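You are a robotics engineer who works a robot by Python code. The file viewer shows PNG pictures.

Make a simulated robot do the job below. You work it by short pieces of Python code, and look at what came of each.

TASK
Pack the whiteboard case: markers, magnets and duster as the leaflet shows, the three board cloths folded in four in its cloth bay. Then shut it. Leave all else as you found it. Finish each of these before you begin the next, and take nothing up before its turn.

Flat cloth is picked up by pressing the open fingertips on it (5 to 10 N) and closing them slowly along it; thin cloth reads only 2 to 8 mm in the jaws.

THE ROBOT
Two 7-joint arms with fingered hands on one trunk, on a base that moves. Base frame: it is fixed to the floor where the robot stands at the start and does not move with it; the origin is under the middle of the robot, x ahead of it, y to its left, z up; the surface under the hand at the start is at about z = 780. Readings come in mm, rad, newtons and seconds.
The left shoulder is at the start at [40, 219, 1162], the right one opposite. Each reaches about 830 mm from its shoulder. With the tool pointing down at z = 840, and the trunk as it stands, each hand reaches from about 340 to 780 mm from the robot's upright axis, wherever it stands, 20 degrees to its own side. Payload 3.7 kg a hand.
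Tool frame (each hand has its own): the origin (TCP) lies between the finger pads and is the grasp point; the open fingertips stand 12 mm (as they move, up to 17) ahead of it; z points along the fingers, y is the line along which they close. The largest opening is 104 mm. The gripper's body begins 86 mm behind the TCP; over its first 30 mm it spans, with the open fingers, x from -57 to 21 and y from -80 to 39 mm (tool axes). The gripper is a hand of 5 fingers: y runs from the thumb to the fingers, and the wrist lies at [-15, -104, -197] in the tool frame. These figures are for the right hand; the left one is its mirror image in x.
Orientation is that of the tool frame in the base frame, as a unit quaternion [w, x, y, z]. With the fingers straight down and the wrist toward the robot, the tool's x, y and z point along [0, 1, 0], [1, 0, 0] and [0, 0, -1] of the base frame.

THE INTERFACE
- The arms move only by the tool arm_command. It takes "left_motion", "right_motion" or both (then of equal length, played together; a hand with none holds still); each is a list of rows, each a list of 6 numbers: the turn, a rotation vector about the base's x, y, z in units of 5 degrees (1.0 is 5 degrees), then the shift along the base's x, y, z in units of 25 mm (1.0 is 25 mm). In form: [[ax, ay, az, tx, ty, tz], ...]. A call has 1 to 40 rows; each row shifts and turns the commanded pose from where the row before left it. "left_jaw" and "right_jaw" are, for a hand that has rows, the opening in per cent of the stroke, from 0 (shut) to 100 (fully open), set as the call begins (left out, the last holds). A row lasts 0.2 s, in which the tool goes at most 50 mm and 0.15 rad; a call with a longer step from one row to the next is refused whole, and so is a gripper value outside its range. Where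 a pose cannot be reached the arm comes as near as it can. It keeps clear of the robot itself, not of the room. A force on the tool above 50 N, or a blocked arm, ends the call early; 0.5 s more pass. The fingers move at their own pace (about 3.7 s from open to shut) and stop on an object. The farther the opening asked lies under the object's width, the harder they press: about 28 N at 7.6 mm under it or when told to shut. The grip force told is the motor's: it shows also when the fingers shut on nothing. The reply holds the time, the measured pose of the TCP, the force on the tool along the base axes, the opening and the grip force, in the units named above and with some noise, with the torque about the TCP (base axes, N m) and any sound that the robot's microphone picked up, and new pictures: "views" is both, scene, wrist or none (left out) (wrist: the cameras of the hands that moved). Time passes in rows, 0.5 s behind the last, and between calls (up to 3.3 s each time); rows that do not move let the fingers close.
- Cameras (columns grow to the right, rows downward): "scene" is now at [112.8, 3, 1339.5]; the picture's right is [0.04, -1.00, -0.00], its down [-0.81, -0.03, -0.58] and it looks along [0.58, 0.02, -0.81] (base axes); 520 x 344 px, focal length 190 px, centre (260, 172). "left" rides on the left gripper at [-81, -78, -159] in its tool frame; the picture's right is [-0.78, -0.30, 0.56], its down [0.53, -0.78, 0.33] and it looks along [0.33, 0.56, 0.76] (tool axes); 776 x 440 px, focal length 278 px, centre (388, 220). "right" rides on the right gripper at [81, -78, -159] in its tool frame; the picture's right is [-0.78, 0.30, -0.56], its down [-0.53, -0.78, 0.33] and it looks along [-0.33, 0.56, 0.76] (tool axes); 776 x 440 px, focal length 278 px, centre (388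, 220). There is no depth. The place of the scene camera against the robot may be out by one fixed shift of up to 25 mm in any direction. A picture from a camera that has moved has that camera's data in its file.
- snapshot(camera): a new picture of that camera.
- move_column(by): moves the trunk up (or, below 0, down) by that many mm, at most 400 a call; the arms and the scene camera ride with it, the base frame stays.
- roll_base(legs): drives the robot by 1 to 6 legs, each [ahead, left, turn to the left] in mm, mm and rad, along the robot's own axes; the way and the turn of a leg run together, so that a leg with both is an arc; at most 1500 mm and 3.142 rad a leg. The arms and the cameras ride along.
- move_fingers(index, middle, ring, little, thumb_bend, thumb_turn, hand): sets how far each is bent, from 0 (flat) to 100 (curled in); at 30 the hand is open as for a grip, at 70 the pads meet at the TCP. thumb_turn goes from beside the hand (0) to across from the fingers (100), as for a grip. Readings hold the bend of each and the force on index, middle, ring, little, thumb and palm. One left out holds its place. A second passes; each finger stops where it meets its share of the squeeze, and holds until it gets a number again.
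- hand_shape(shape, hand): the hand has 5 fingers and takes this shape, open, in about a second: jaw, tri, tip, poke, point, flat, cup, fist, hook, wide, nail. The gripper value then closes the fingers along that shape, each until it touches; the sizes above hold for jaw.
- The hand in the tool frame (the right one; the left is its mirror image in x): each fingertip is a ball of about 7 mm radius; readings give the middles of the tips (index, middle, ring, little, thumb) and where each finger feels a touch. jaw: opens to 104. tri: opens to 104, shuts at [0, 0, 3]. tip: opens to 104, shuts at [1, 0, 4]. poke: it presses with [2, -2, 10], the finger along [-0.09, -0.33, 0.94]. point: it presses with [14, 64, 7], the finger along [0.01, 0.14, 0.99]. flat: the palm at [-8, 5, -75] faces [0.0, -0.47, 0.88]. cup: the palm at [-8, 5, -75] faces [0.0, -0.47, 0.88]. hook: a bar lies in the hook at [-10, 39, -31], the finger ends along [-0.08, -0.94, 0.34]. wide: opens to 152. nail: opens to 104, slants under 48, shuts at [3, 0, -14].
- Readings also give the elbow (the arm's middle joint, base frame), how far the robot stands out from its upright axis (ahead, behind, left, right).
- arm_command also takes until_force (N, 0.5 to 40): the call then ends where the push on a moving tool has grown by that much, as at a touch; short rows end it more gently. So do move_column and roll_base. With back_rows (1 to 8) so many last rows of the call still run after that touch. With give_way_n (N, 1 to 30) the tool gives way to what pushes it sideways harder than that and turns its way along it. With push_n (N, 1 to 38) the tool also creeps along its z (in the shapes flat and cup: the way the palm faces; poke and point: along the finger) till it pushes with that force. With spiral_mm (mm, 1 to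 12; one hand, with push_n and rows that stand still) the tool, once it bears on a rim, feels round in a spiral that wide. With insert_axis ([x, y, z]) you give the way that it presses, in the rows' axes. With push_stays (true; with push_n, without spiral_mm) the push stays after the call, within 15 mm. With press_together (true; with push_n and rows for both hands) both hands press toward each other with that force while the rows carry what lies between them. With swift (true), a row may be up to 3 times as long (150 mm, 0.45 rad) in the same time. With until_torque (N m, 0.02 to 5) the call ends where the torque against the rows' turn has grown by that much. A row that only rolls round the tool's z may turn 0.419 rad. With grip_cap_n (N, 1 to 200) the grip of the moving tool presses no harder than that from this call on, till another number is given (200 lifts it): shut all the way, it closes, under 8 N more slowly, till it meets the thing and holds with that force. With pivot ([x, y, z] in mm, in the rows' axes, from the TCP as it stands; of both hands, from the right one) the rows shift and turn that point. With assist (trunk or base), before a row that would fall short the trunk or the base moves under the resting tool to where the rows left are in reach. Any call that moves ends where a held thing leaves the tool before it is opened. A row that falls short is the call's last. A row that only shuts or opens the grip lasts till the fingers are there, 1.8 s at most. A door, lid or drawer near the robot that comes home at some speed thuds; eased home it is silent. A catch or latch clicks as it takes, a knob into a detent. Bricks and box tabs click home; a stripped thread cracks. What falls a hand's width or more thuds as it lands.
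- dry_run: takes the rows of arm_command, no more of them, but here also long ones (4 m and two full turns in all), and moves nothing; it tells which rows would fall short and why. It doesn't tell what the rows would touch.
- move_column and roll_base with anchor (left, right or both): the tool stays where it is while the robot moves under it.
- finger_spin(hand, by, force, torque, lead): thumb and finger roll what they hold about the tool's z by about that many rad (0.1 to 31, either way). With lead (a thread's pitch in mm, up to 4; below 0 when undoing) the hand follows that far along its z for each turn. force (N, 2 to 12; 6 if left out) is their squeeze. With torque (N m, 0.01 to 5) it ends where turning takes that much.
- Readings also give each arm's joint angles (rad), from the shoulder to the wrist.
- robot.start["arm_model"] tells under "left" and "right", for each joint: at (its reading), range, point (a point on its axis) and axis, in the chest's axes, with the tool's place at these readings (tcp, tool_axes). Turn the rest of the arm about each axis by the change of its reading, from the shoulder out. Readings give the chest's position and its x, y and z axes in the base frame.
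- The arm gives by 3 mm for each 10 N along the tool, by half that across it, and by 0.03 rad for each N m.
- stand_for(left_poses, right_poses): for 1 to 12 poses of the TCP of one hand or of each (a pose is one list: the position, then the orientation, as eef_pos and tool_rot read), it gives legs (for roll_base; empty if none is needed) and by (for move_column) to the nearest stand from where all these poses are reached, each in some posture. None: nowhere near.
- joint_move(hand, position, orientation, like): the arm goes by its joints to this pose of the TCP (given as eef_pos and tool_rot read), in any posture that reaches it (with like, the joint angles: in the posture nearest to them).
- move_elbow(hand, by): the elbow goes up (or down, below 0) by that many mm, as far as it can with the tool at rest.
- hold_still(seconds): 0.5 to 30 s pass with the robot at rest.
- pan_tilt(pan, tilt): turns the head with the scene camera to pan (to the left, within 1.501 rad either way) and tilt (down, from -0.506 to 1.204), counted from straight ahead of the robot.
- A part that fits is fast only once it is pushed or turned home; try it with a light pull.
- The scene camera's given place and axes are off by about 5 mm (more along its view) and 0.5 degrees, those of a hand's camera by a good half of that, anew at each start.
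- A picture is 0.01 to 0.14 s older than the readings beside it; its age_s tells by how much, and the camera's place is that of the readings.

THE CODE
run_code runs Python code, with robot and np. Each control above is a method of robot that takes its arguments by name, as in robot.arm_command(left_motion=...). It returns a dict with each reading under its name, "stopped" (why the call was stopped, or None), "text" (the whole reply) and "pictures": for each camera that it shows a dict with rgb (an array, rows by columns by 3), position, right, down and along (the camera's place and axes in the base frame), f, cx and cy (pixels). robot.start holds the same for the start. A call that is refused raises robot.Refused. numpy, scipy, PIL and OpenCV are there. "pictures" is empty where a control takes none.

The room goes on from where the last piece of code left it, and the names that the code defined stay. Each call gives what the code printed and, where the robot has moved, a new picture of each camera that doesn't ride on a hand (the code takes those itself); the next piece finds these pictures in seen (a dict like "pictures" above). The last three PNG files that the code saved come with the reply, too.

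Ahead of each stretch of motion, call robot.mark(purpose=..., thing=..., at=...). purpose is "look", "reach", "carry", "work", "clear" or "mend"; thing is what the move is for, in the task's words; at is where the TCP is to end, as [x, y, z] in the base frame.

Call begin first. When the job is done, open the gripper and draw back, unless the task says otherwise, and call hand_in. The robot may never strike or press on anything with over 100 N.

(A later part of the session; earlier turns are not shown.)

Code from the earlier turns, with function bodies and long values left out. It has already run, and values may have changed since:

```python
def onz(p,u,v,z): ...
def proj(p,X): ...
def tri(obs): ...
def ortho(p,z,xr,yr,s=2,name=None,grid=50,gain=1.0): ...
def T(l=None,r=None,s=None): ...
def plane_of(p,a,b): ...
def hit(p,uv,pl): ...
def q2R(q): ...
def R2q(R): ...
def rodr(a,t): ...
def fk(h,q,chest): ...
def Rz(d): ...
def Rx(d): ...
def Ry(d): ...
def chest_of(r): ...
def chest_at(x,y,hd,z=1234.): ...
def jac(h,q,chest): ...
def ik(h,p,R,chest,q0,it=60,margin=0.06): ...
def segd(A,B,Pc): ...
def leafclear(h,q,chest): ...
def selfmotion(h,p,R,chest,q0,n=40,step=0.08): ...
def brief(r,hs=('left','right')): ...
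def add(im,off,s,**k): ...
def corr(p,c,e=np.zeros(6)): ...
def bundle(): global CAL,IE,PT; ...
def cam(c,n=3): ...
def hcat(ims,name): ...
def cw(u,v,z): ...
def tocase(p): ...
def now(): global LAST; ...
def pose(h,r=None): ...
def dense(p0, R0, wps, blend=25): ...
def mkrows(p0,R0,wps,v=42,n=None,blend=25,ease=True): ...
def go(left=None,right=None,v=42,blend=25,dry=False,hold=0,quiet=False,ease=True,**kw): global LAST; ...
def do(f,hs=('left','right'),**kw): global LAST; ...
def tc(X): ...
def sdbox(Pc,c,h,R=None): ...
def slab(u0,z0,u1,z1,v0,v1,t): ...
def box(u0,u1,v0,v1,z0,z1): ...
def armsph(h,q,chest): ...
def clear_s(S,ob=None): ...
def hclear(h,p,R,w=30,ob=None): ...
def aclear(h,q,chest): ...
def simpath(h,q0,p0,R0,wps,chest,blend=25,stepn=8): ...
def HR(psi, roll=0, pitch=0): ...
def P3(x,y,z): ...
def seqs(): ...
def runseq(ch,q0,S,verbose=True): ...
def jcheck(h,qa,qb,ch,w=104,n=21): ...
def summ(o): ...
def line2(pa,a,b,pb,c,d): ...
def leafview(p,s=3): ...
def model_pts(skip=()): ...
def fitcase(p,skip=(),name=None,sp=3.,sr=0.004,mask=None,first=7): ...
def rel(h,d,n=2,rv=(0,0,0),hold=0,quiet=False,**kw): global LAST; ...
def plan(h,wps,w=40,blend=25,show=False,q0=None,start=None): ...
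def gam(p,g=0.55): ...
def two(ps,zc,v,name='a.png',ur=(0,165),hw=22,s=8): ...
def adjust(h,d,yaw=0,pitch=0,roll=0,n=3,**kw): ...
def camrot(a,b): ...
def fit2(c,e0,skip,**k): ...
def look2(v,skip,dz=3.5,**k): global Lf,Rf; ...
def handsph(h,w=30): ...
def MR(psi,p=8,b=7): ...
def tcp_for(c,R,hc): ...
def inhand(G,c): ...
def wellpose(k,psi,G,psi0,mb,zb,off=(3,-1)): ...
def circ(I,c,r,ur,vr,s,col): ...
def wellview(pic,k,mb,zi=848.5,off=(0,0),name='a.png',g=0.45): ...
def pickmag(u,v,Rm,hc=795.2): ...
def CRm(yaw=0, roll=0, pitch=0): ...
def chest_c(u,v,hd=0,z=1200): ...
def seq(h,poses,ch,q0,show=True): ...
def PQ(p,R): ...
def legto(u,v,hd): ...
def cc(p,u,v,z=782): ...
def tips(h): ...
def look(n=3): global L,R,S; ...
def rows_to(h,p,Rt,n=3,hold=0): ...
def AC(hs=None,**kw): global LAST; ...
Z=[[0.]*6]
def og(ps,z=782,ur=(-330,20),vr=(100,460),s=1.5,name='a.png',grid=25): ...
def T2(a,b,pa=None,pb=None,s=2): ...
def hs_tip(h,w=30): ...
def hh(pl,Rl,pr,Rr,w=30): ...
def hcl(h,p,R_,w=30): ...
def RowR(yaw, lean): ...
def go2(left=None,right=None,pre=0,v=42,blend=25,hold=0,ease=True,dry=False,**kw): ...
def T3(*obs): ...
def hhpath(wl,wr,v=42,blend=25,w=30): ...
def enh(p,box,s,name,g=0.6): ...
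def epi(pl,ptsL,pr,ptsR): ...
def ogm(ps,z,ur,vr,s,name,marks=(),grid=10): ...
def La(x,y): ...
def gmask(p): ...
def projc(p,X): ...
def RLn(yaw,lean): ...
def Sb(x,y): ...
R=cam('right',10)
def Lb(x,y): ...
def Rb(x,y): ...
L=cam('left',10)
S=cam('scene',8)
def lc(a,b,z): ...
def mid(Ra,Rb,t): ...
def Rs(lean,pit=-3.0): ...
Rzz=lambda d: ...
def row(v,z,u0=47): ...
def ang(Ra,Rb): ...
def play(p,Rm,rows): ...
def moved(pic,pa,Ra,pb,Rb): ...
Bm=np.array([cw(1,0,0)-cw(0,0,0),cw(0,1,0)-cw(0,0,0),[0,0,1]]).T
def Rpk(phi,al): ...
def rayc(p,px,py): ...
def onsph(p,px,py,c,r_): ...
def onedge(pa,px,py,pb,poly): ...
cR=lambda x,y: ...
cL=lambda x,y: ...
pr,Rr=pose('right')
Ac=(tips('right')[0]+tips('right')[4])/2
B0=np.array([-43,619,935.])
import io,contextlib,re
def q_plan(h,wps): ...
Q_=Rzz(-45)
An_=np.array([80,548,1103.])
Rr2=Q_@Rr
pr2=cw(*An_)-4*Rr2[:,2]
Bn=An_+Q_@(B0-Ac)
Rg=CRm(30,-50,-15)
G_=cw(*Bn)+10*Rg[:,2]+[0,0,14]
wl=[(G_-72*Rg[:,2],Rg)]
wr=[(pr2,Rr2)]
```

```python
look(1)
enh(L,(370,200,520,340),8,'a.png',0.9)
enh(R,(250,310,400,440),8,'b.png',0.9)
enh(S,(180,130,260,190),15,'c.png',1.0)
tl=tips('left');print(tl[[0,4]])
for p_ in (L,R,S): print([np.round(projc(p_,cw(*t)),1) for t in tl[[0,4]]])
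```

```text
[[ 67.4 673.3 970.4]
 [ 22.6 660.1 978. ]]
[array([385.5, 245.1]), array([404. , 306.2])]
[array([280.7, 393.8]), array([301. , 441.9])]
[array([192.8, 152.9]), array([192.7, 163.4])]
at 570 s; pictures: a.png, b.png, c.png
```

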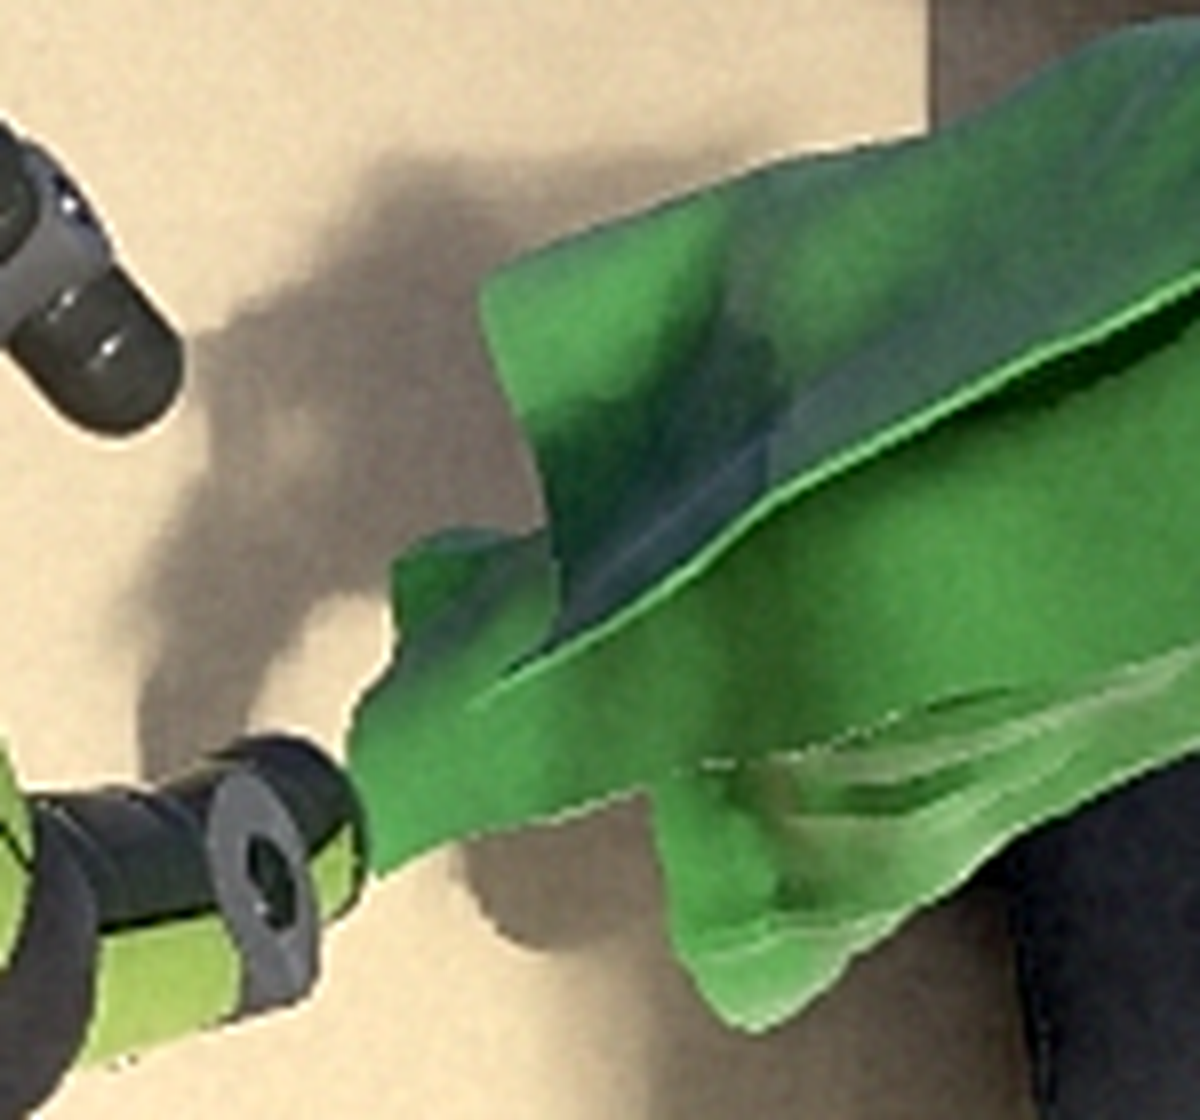

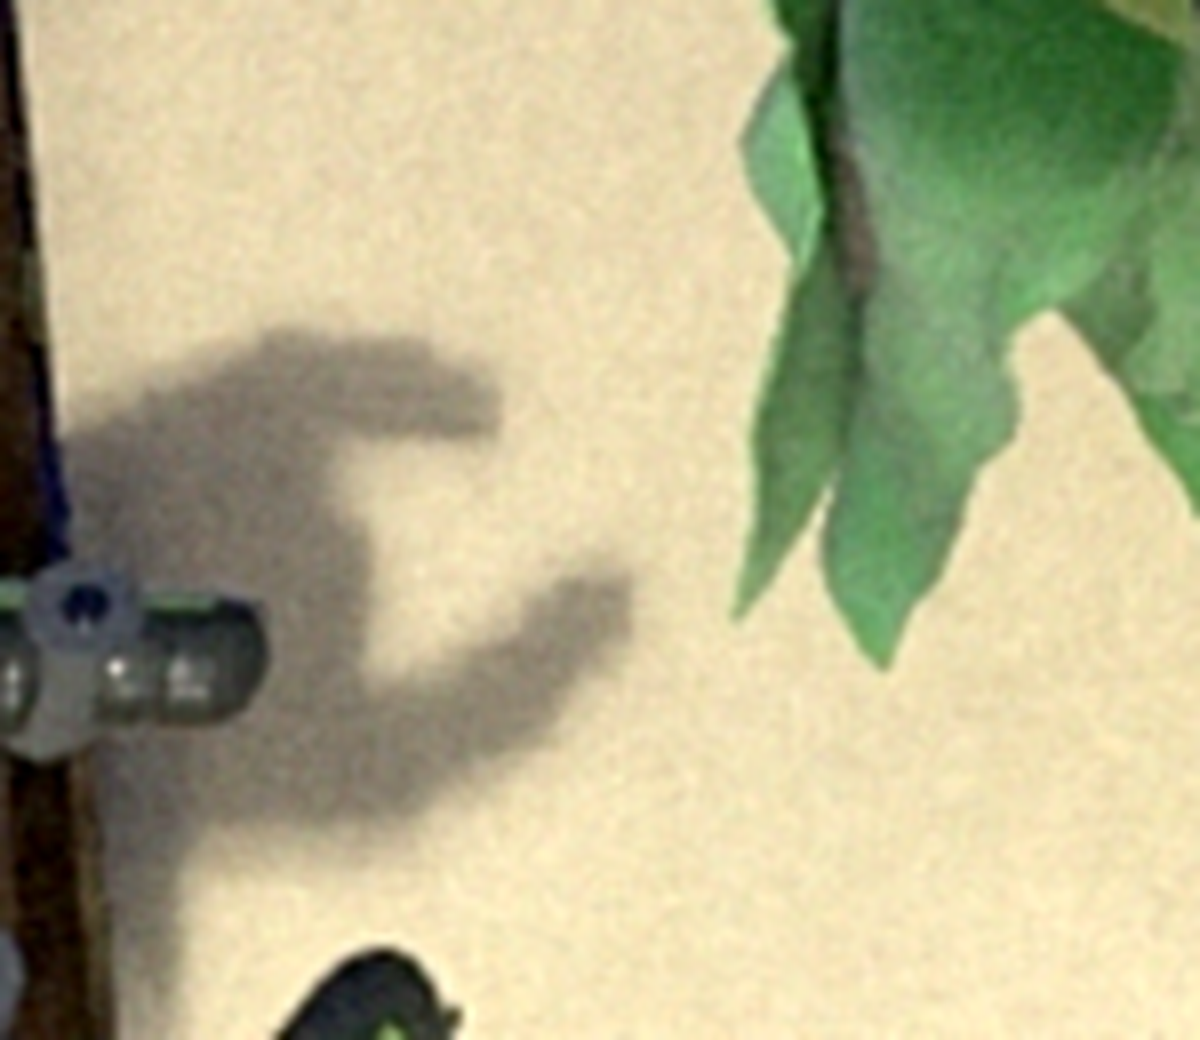

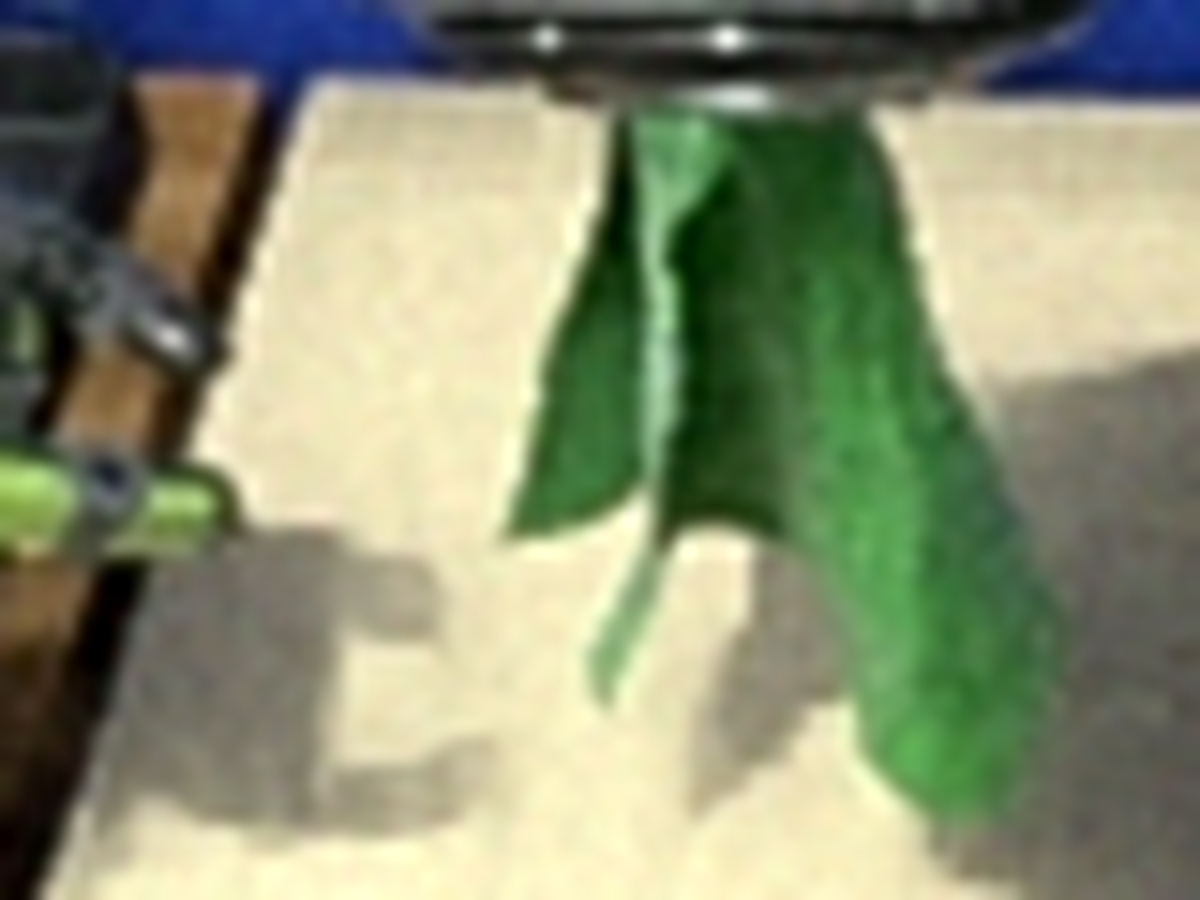

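```python
cL=lambda x,y:(370+x/8,200+y/8);cR=lambda x,y:(250+x/8,310+y/8);cS=lambda x,y:(180+x/15,130+y/15)
oR=np.array(cR(210,660))-np.array(projc(R,cw(*tl[0])))
oS=((np.array(cS(180,335))-np.array(projc(S,cw(*tl[0]))))+(np.array(cS(200,503))-np.array(projc(S,cw(*tl[4])))))/2
print(oR,oS)
R_c=lambda x,y:tuple(np.array(cR(x,y))-oR);S_c=lambda x,y:tuple(np.array(cS(x,y))-oS)
print('B',T3((L,*cL(462,715)),(R,*R_c(735,622))),T3((L,*cL(462,715)),(S,*S_c(503,542))),T3((R,*R_c(735,622)),(S,*S_c(503,542))))
print('D',T3((L,*cL(378,880)),(R,*R_c(885,672))),T3((L,*cL(378,880)),(S,*S_c(608,712))))
edge=[cL(*p_) for p_ in ((462,715),(640,605),(780,495),(1000,372))]
side=[cL(*p_) for p_ in ((462,715),(520,660),(555,630),(548,520),(485,295))]
print('edge',onedge(S,*S_c(525,480),L,edge),onedge(S,*S_c(540,390),L,edge))
print('side',onedge(S,*S_c(580,528),L,side),onedge(S,*S_c(640,490),L,side),onedge(R,*R_c(825,495),L,side))
```

```text
[-4.4 -1.3] [-0.1 -0.2]
B (array([ 53.9, 619. , 926.5]), [0.5, 0.5]) (array([ 54.4, 618.9, 925.9]), [0.2, 0.2]) (array([ 53.4, 618.7, 926.9]), [0.1, 0.1])
D (array([ 47.8, 606.7, 873.6]), [1.2, 1.2]) (array([ 49.4, 606.2, 872. ]), [0.1, 0.1])
edge (array([ 58.9, 612.4, 940.5]), [0.1, 0.1]) (array([ 64.5, 606.4, 961.5]), [0.1, 0.1])
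side (array([ 65.6, 606.9, 916.4]), [0.0, 0.0]) (array([ 81.9, 598.1, 908.9]), [0.1, 0.1]) (array([ 67.1, 604.1, 906.8]), [0.0, 0.0])
at 570 s; pictures: none, as the robot has not moved
```

```python
dE=[cL(*p_) for p_ in ((378,880),(460,838),(650,785),(800,755),(900,715),(1020,688),(1200,640))]
for p_ in ((635,600),(652,500),(660,400),(660,300)): print('S',onedge(S,*S_c(*p_),L,dE))
dS=[S_c(*p_) for p_ in ((608,712),(640,600),(660,520),(665,400),(665,280))]
for p_ in ((940,580),(980,465),(1015,420)): print('R',onedge(R,*R_c(*p_),S,dS))
dS2=[S_c(*p_) for p_ in ((608,712),(590,660),(630,570),(650,500),(645,380),(640,200))]
for p_ in ((825,560),(845,420),(865,320)): print('R other side',onedge(R,*R_c(*p_),S,dS2))
print(Bm.T@pose('left')[1])
```

```text
S (array([ 52.3, 594.4, 909.7]), [0.1, 0.1])
S (array([ 51.1, 585. , 944.9]), [0.1, 0.1])
S (array([ 50.6, 578.4, 976.1]), [0.1, 0.1])
S (array([ 52. , 576.6, 996.3]), [4.3, 4.3])
R (array([ 48.6, 591.6, 916. ]), [0.1, 0.1])
R (array([ 51.1, 579.5, 964.6]), [0.1, 0.1])
R (array([  47.2,  573. , 1000.9]), [0.0, 0.0])
R other side (array([ 64.1, 609.7, 877.7]), [0.0, 0.0])
R other side (array([ 76.7, 598.4, 901.2]), [0.0, 0.0])
R other side (array([ 74.3, 587.6, 959.6]), [0.0, 0.0])
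[[-0.3  0.9  0.1]
 [ 0.6  0.3 -0.8]
 [-0.8 -0.2 -0.6]]
at 570 s; pictures: none, as the robot has not moved
```

```python
pl,Rl=pose('left')
Rg=Rzz(5)@Rl
G_=cw(64,608,930.5)-4*Rg[:,2]
wl=[(G_-30*Rg[:,2],Rg),(G_,Rg)]
plan('left',wl);print(hhpath(wl,[pose('right')]))
robot.mark(purpose='mend',thing='green board cloth',at=[float(x) for x in G_])
r=go2(wl,None,v=16,blend=8)
look(1)
tl=tips('left');print(tl[[0,4]],(tl[0]+tl[4])/2)
enh(L,(320,200,480,340),7.5,'a.png',0.9)
enh(R,(270,310,420,440),8,'b.png',0.9)
enh(S,(180,130,260,190),15,'c.png',1.0)
```

```text
left fail 0 arm (308.0, 'lwall', 19) hand (172.3, 'lwall', 13) @8/9 lim 0.30 j4 jump 0.11 min|q6| 0.48 q [1.15, 1.15, -1.58, 2.18, 0.38, -0.69, 2.34] elbow [ 420. 1000. 1132.]
[130.9, 106.3, 85.9, 78.8]
t=571.7 stopped=None base=[189.1, 522.2, -0.114] chest=[191.8, 522.9, 1194.0]
 left pos=[671.6, 612.2, 932.2] F=[0.5, 0.4, -0.3] w=31.1 gf=0.0 ff=[0.0, 0.1, 0.1, 0.0, 0.1, 0.0] elbow=[418.0, 999.1, 1131.7] q=[1.129, 1.15, -1.564, 2.189, 0.384, -0.693, 2.334]
 extra: {"left joints allow a turn about the tool's z of": [6.283, -2.618]}
[[ 85.6 617.6 926.4]
 [ 42.2 600.3 934.2]] [ 63.9 609.  930.3]
at 572 s; pictures: scene, a.png, b.png, c.png
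```

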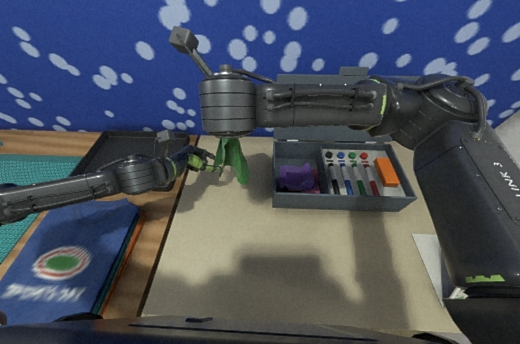

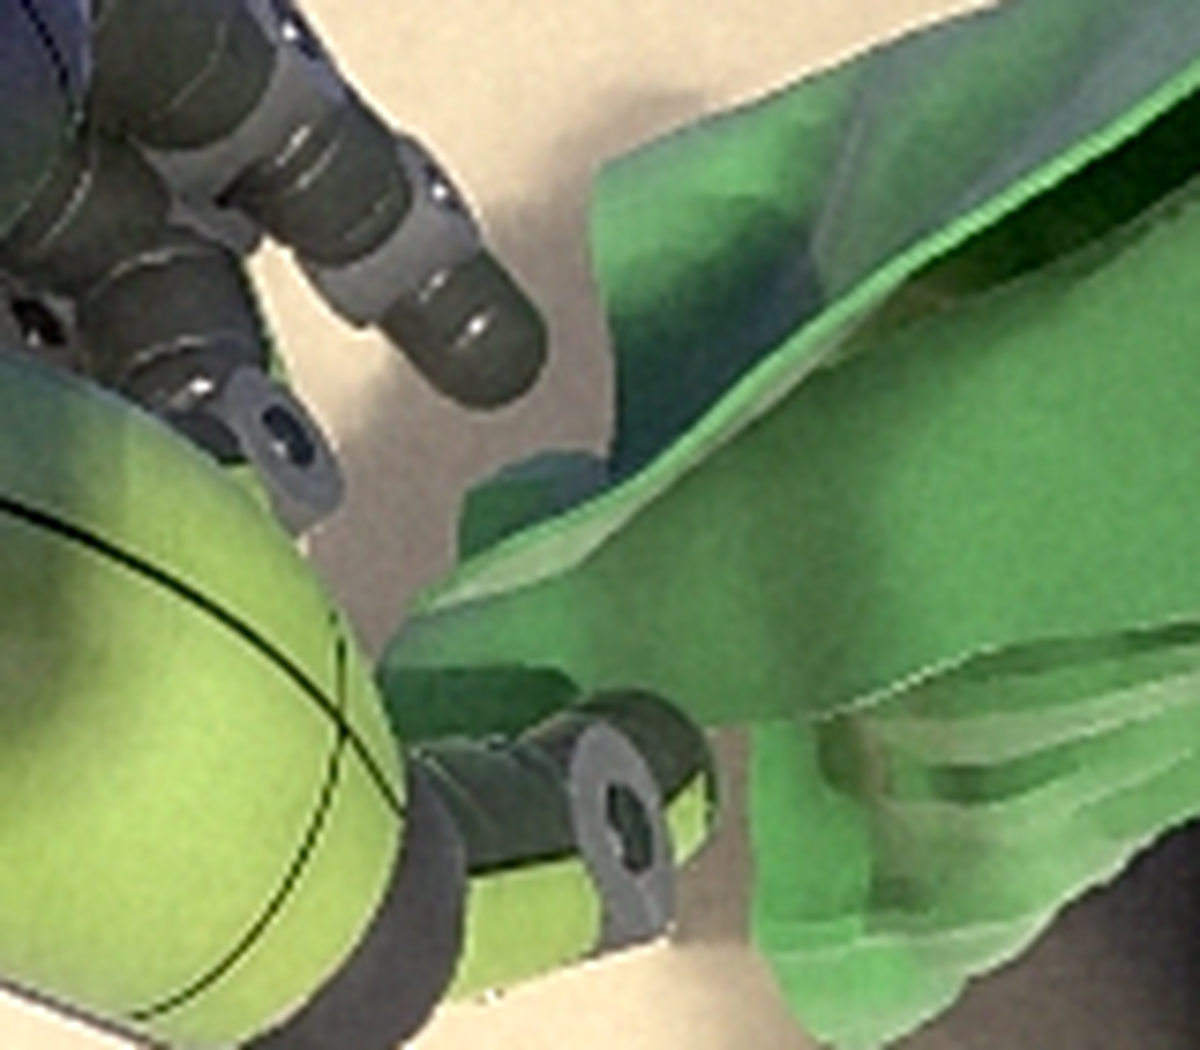

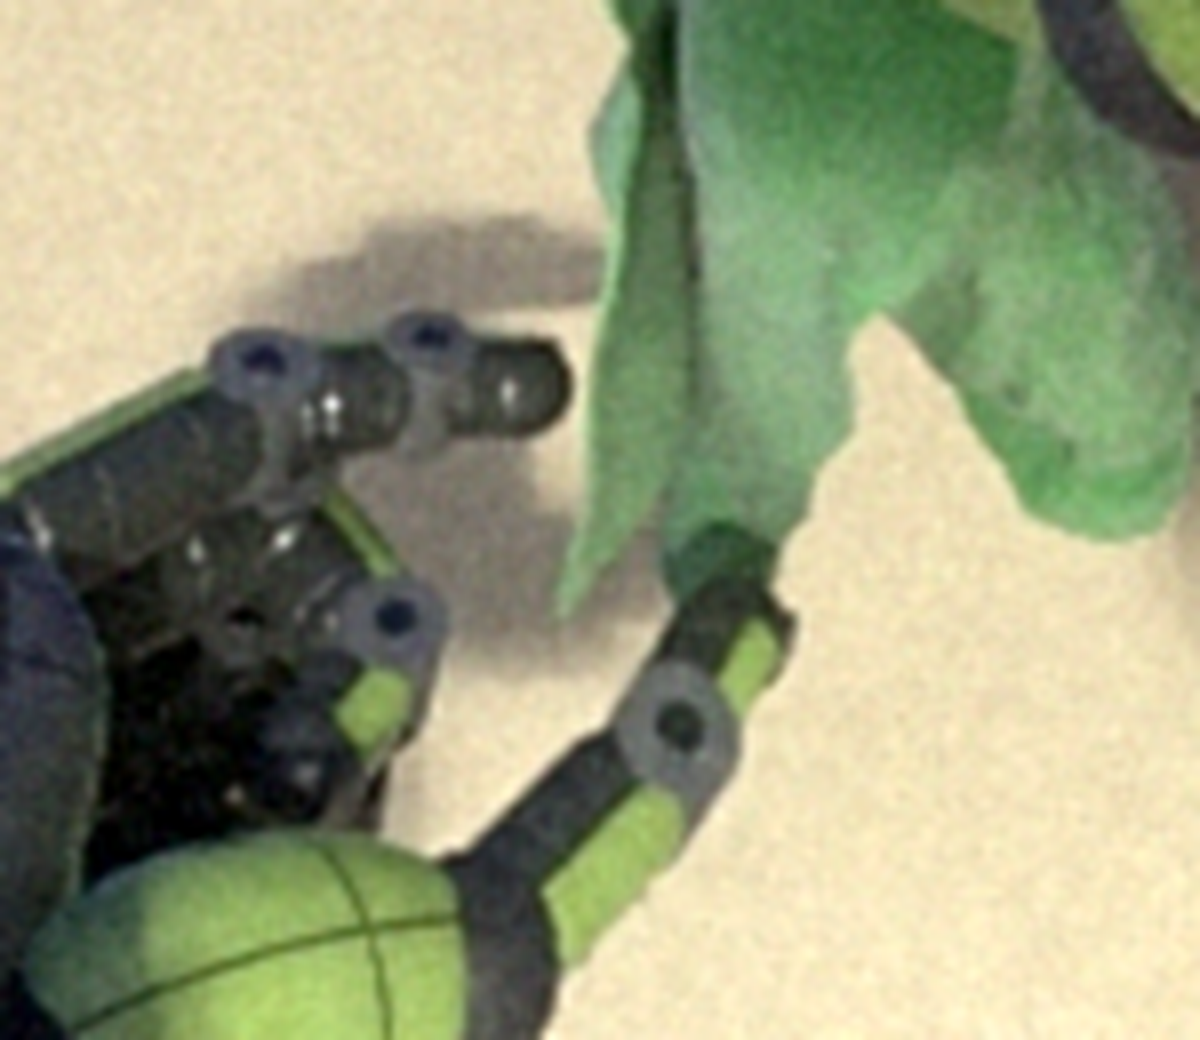

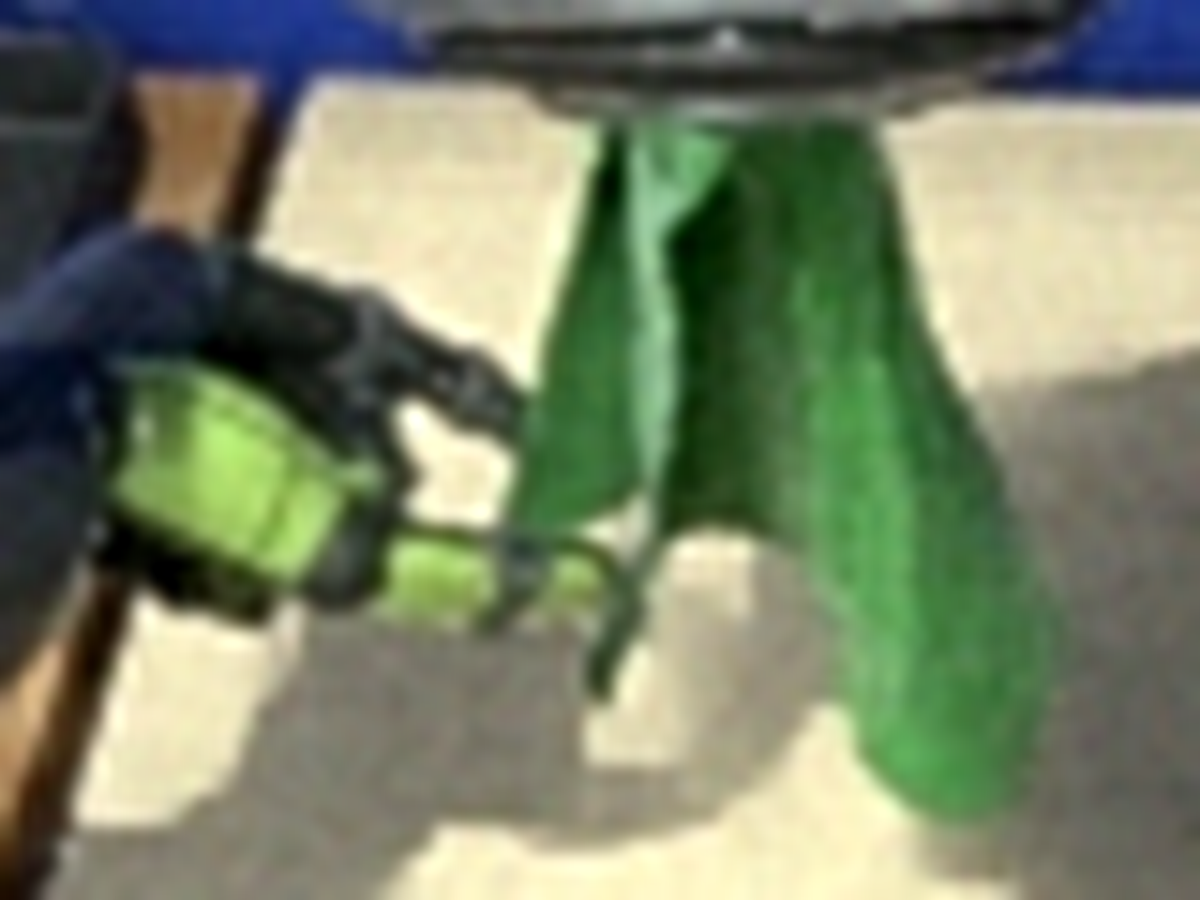

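```python
r=AC(left_motion=[[0,0,0,0,0,2/25]]+Z*6,left_jaw=0,grip_cap_n=5)
look(1)
tl=tips('left');print(tl[[0,4]],(tl[0]+tl[4])/2)
enh(L,(320,200,480,340),7.5,'a.png',0.9)
enh(R,(270,310,420,440),8,'b.png',0.9)
enh(S,(180,130,260,190),15,'c.png',1.0)
```

```text
t=574.0 stopped=None base=[189.2, 522.2, -0.114] chest=[191.8, 522.9, 1194.0]
 left pos=[671.7, 611.9, 934.1] F=[0.1, 0.4, -0.3] w=0.0 gf=4.6 ff=[0.1, 0.0, 0.0, 0.1, 0.0, 0.1] elbow=[418.0, 999.1, 1131.7] q=[1.134, 1.152, -1.562, 2.19, 0.391, -0.695, 2.33]
 extra: {'left_mean force': [0.28, 0.34, -0.38], 'right_mean force': [-1.18, 0.64, 0.56], "left joints allow a turn about the tool's z of": [6.283, -2.618]}
[[ 71.2 608.8 931.6]
 [ 57.3 605.9 932.6]] [ 64.3 607.4 932.1]
at 575 s; pictures: scene, a.png, b.png, c.png
```

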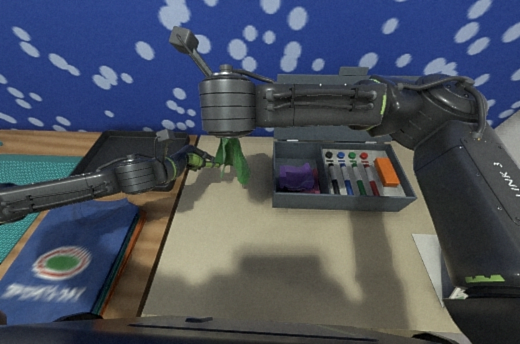

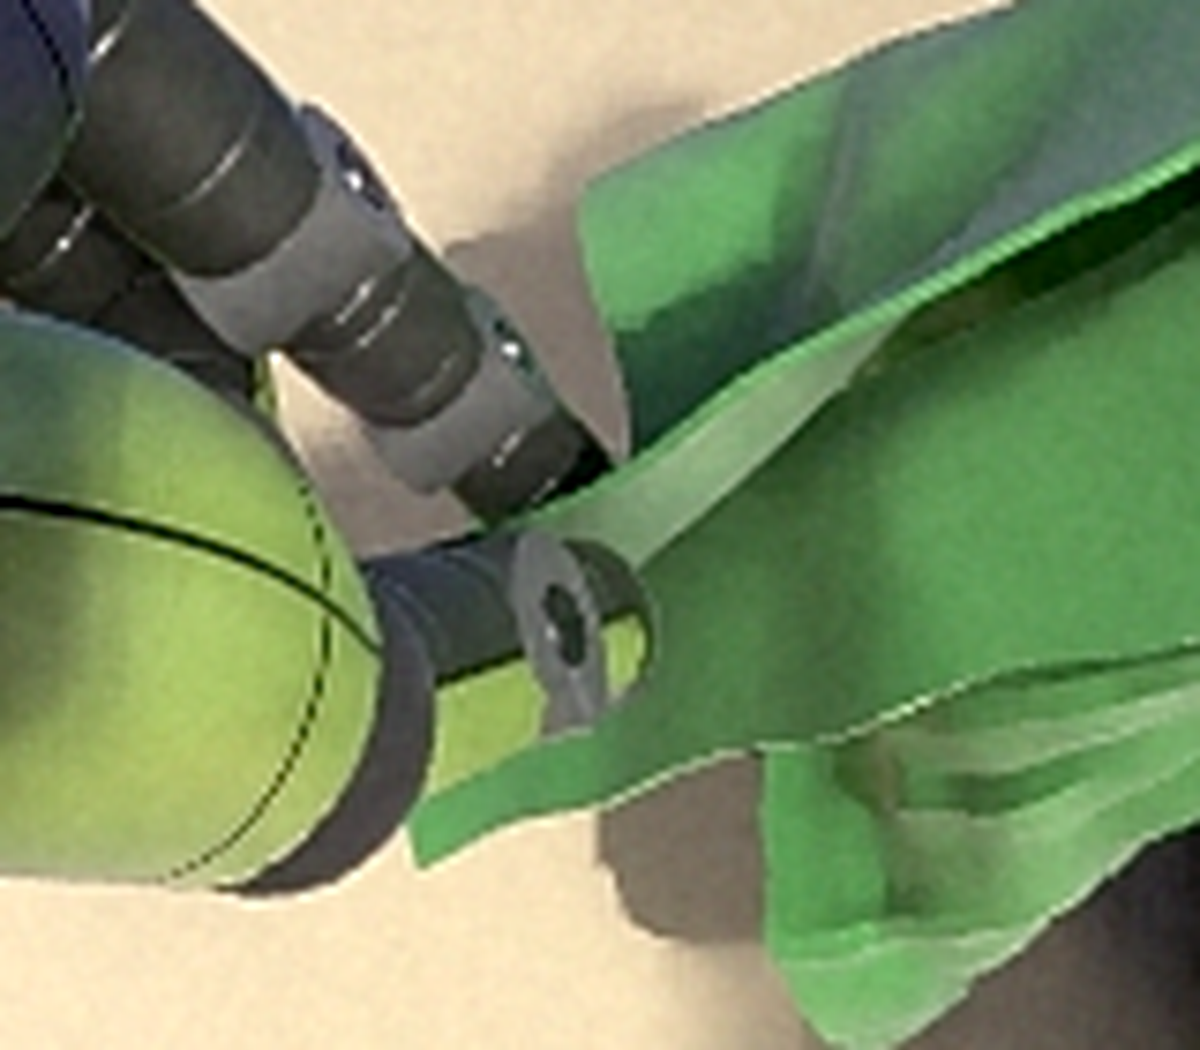

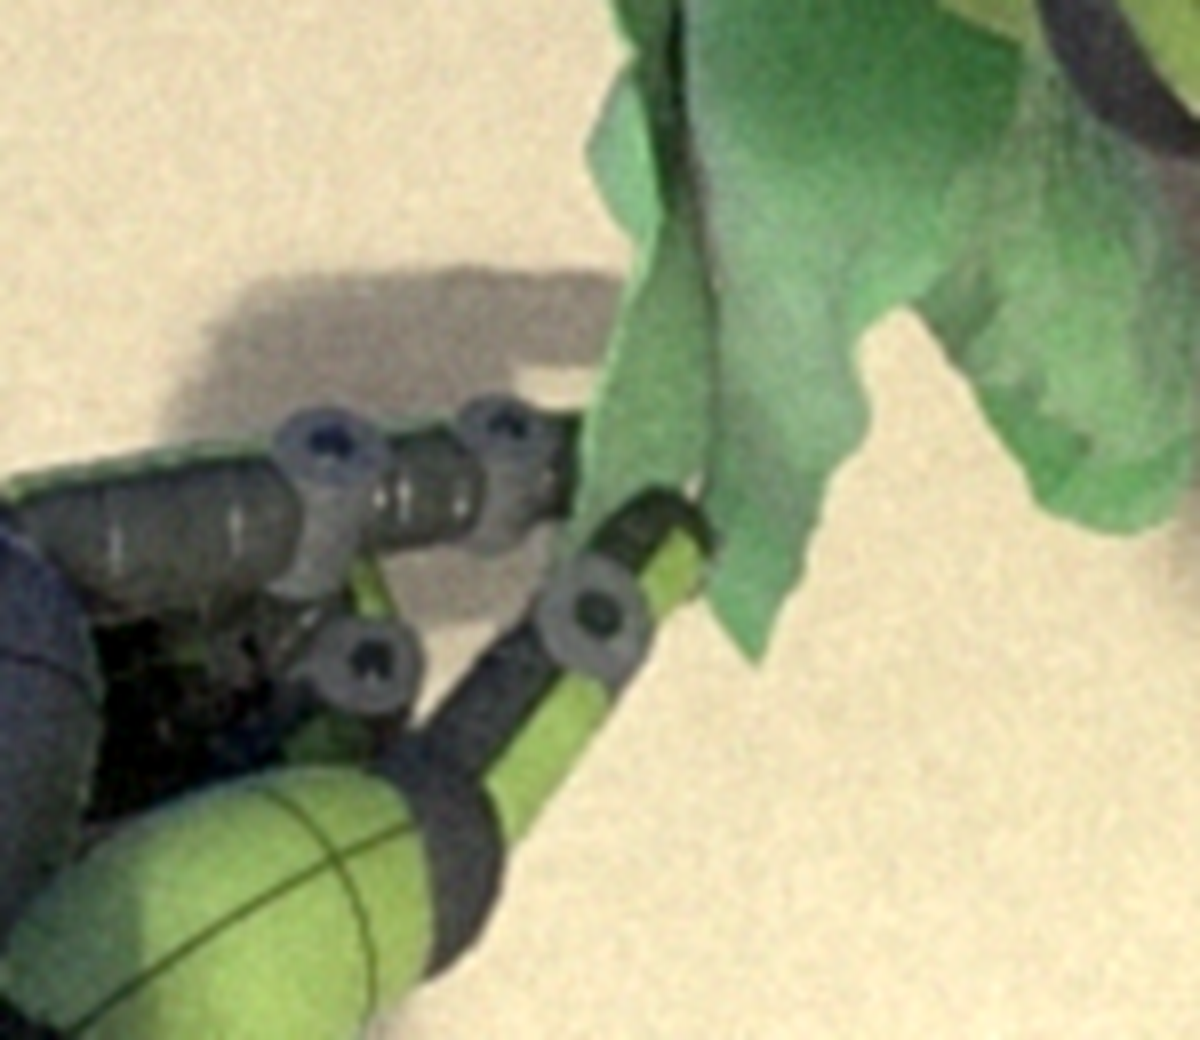

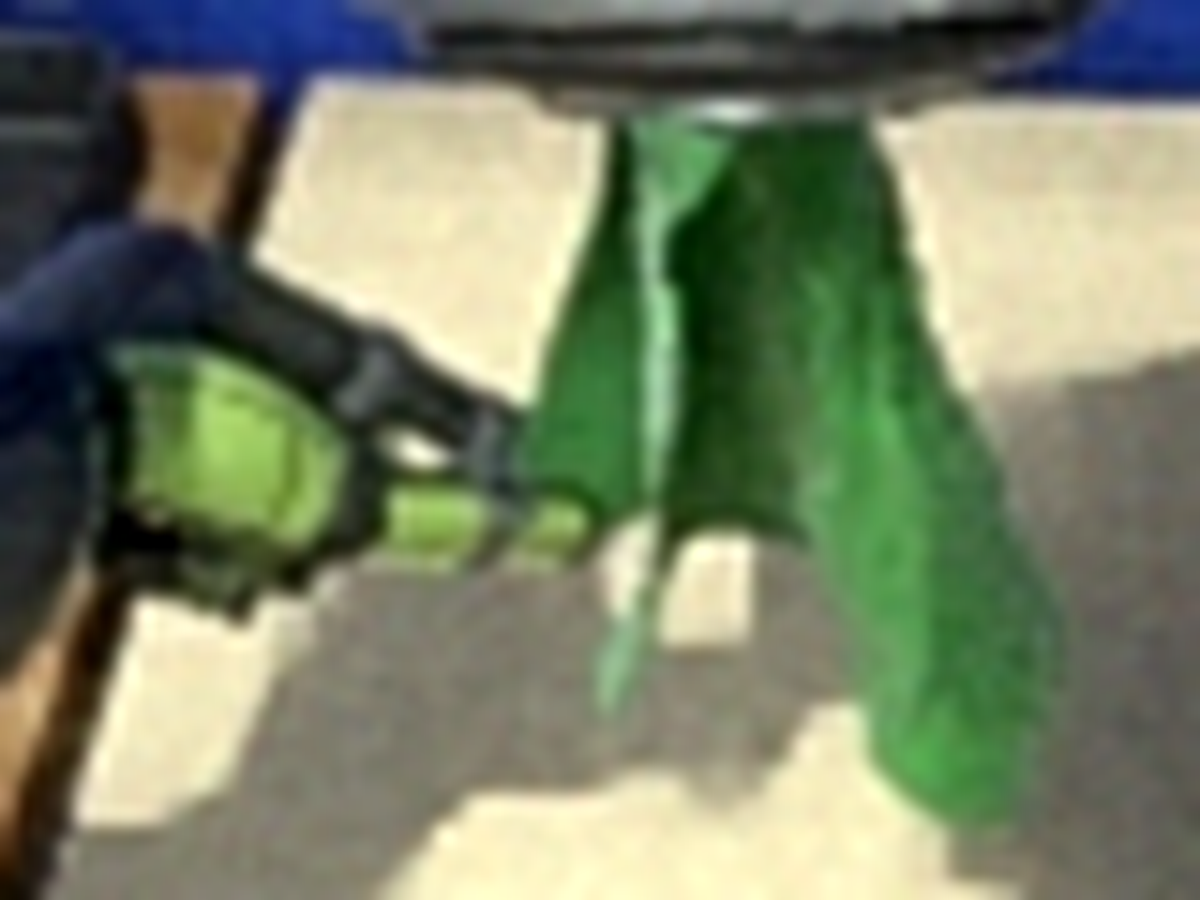

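```python
pl,Rl=pose('left');pr,Rr=pose('right')
RRa=CRm(0,3,-15);RLa=CRm(0,-15,-15);RRb=CRm(0,0,-30);RLb=CRm(0,-15,-30)
wl=[(cw(70,680,975),mid(Rl,RLa,0.45)),(cw(86,728,1040),RLa)]
wr=[(cw(84,535,1085),mid(Rr,RRa,0.5)),(cw(86,522,1040),RRa)]
plan('left',wl+[(cw(-32,731,900),RLb),(cw(66,731,803),RLb)]);plan('right',wr+[(cw(-32,521,900),RRb),(cw(66,521,803),RRb)])
rl=mkrows(pl,Rl,wl,n=18);rr=mkrows(pr,Rr,wr,n=18)
print([round(float(np.linalg.norm((a_[0]+4*a_[1][:,2])-(b_[0]+4*b_[1][:,2])))) for a_,b_ in zip([(pl,Rl)]+play(pl,Rl,rl),[(pr,Rr)]+play(pr,Rr,rr))])
print([hh(*a_,*b_,w=10)[0] for a_,b_ in zip(play(pl,Rl,rl),play(pr,Rr,rr))],hh(cw(66,731,803),RLb,cw(66,521,803),RRb,w=30))
```

```text
left fail 0 arm (211.5, 'wallB', 17) hand (172.7, 'lwall', 13) @0/62 lim 0.33 j4 jump 0.08 min|q6| 0.64 q [1.34, 0.91, -1.81, 1.42, 1.68, -0.9, 0.46] elbow [ 484.  950. 1140.]
right fail 0 arm (115.5, 'lwall', 16) hand (34.8, 'lwall', 9) @63/68 lim 0.20 j6 jump 0.06 min|q6| 1.31 q [1.24, 0.04, -1.64, 1.13, 1.19, -1.31, 1.16] elbow [ 503.  274. 1092.]
[182, 180, 177, 175, 174, 174, 175, 177, 178, 179, 178, 179, 180, 183, 187, 191, 197, 202, 205]
[84.7, 90.0, 96.1, 101.9, 107.2, 110.5, 105.6, 99.5, 91.6, 82.2, 72.7, 63.7, 55.6, 48.4, 42.5, 38.2, 35.9, 35.4] (31.3, 22, 22)
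at 575 s; pictures: none, as the robot has not moved
```

```python
robot.mark(purpose='work',thing='green board cloth',at=[float(x) for x in wr[-1][0]])
r=AC(left_motion=[list(map(float,x)) for x in rl],right_motion=[list(map(float,x)) for x in rr])
look(1)
print(tips('left')[[0,4]],tips('right')[[0,4]])
enh(S,(150,100,280,220),8,'c.png',1.0)
```

```text
t=578.8 stopped=None base=[189.1, 522.2, -0.114] chest=[192.3, 523.1, 1194.0]
 left pos=[706.1, 726.1, 1040.2] F=[0.1, 0.3, -0.4] w=0.0 gf=5.0 ff=[0.1, 0.0, 0.0, 0.0, 0.0, 0.0] elbow=[438.9, 991.0, 1226.9] q=[1.787, 1.114, -1.674, 1.778, 1.634, -1.178, 0.717]
 right pos=[684.1, 521.1, 1040.3] F=[0.2, 0.1, 0.1] w=0.0 gf=5.1 ff=[0.0, 0.0, 0.1, 0.1, 0.0, 0.0] elbow=[513.9, 232.1, 1213.7] q=[1.621, 0.161, -1.431, 1.504, 1.246, -1.58, 1.328]
 extra: {"left joints allow a turn about the tool's z of": [2.094, -2.443], "right joints allow a turn about the tool's z of": [1.396, -2.269]}
[[  88.2  726.  1034.2]
 [  76.6  729.4 1038.4]] [[  88.9  524.5 1035.3]
 [  76.4  521.1 1039.3]]
at 580 s; pictures: scene, l.png, r.png, c.png
```

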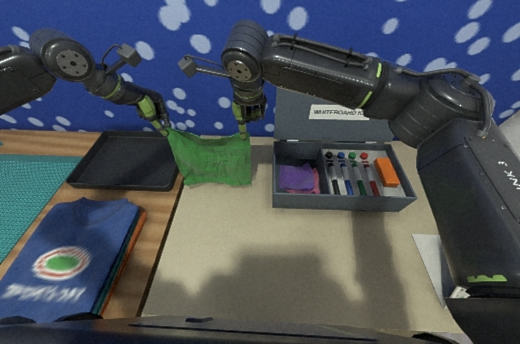

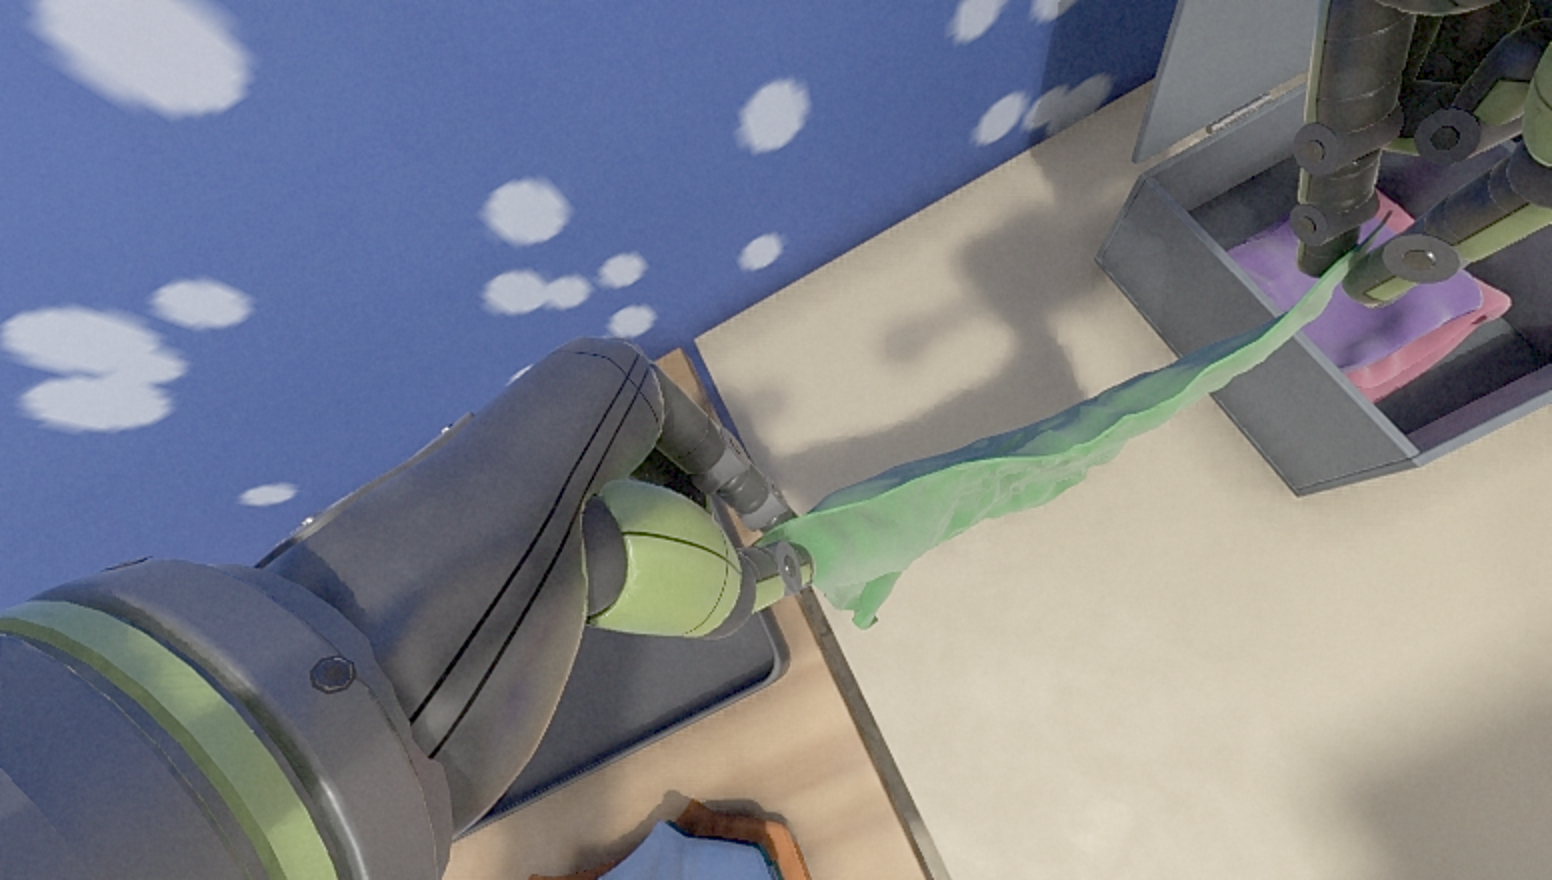

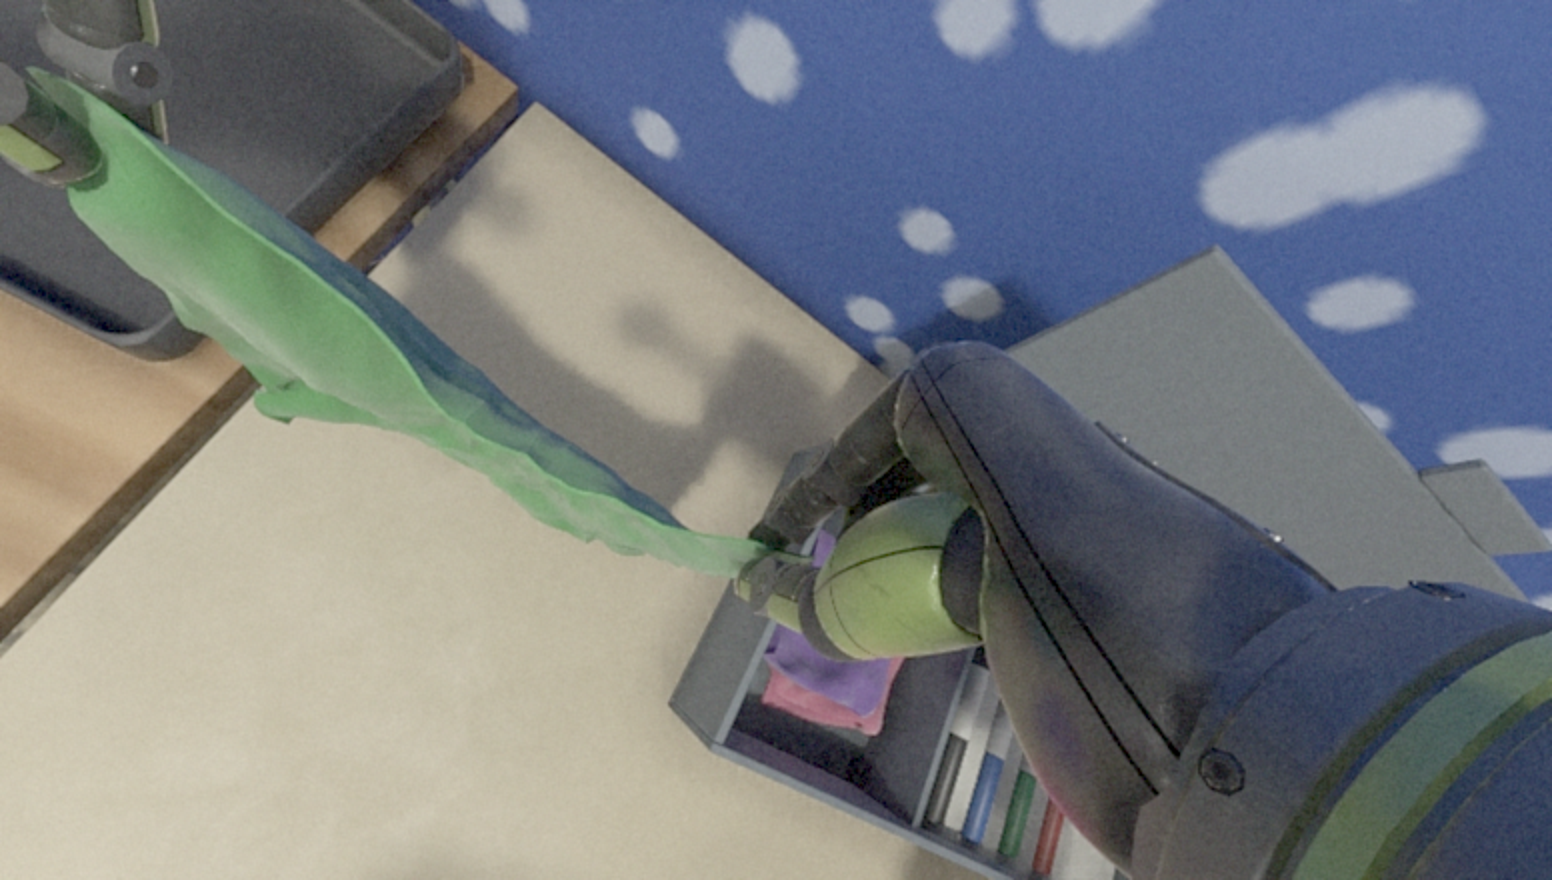

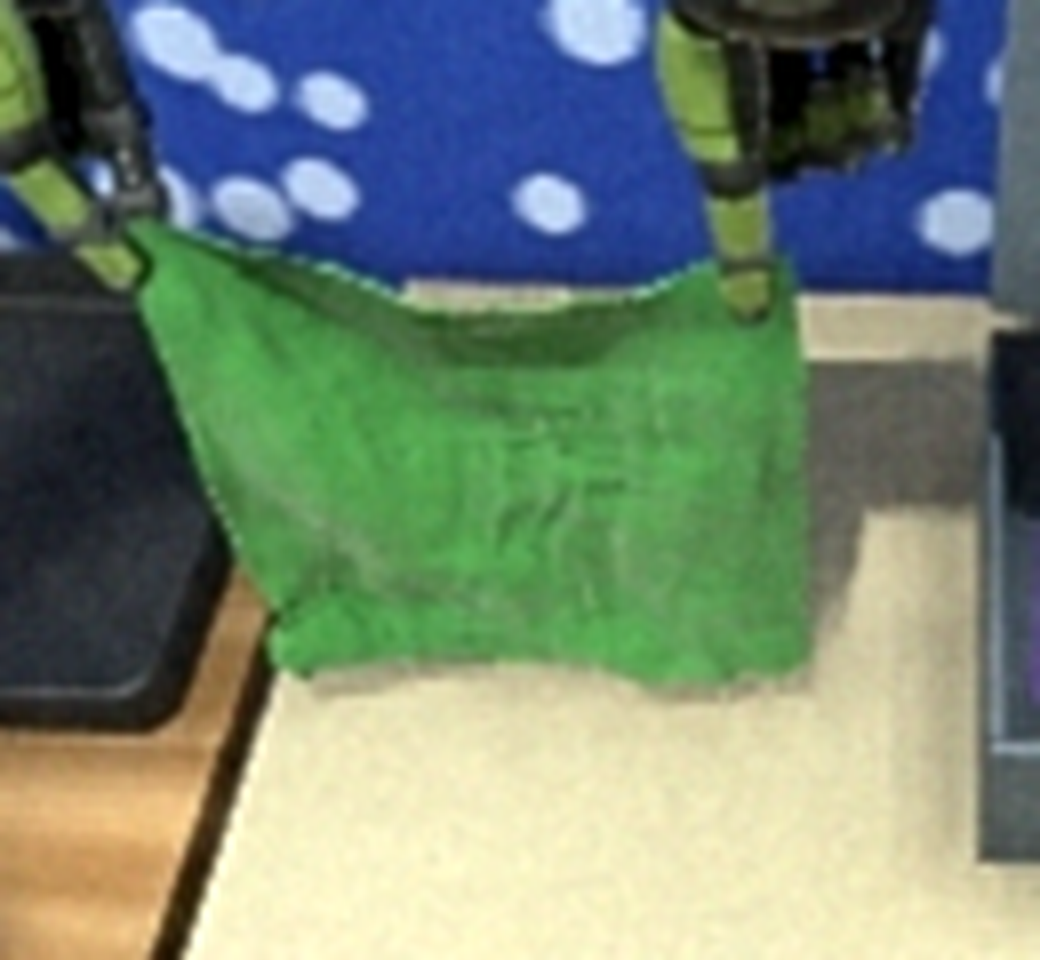

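```python
look(1)
enh(L,(390,190,590,330),7,'a.png',0.9)
enh(R,(100,150,340,300),6,'b.png',0.9)
enh(S,(170,150,265,200),15,'c.png',1.0)
print(T3((L,432,312),(R,132,205)),tc(L['position']),tc(R['position']))
```

```text
(array([ 48.4, 736.9, 842.1]), [0.4, 0.4]) [  52.1  694.7 1229.5] [  50.2  597.2 1217.1]
at 580 s; pictures: a.png, b.png, c.png
```

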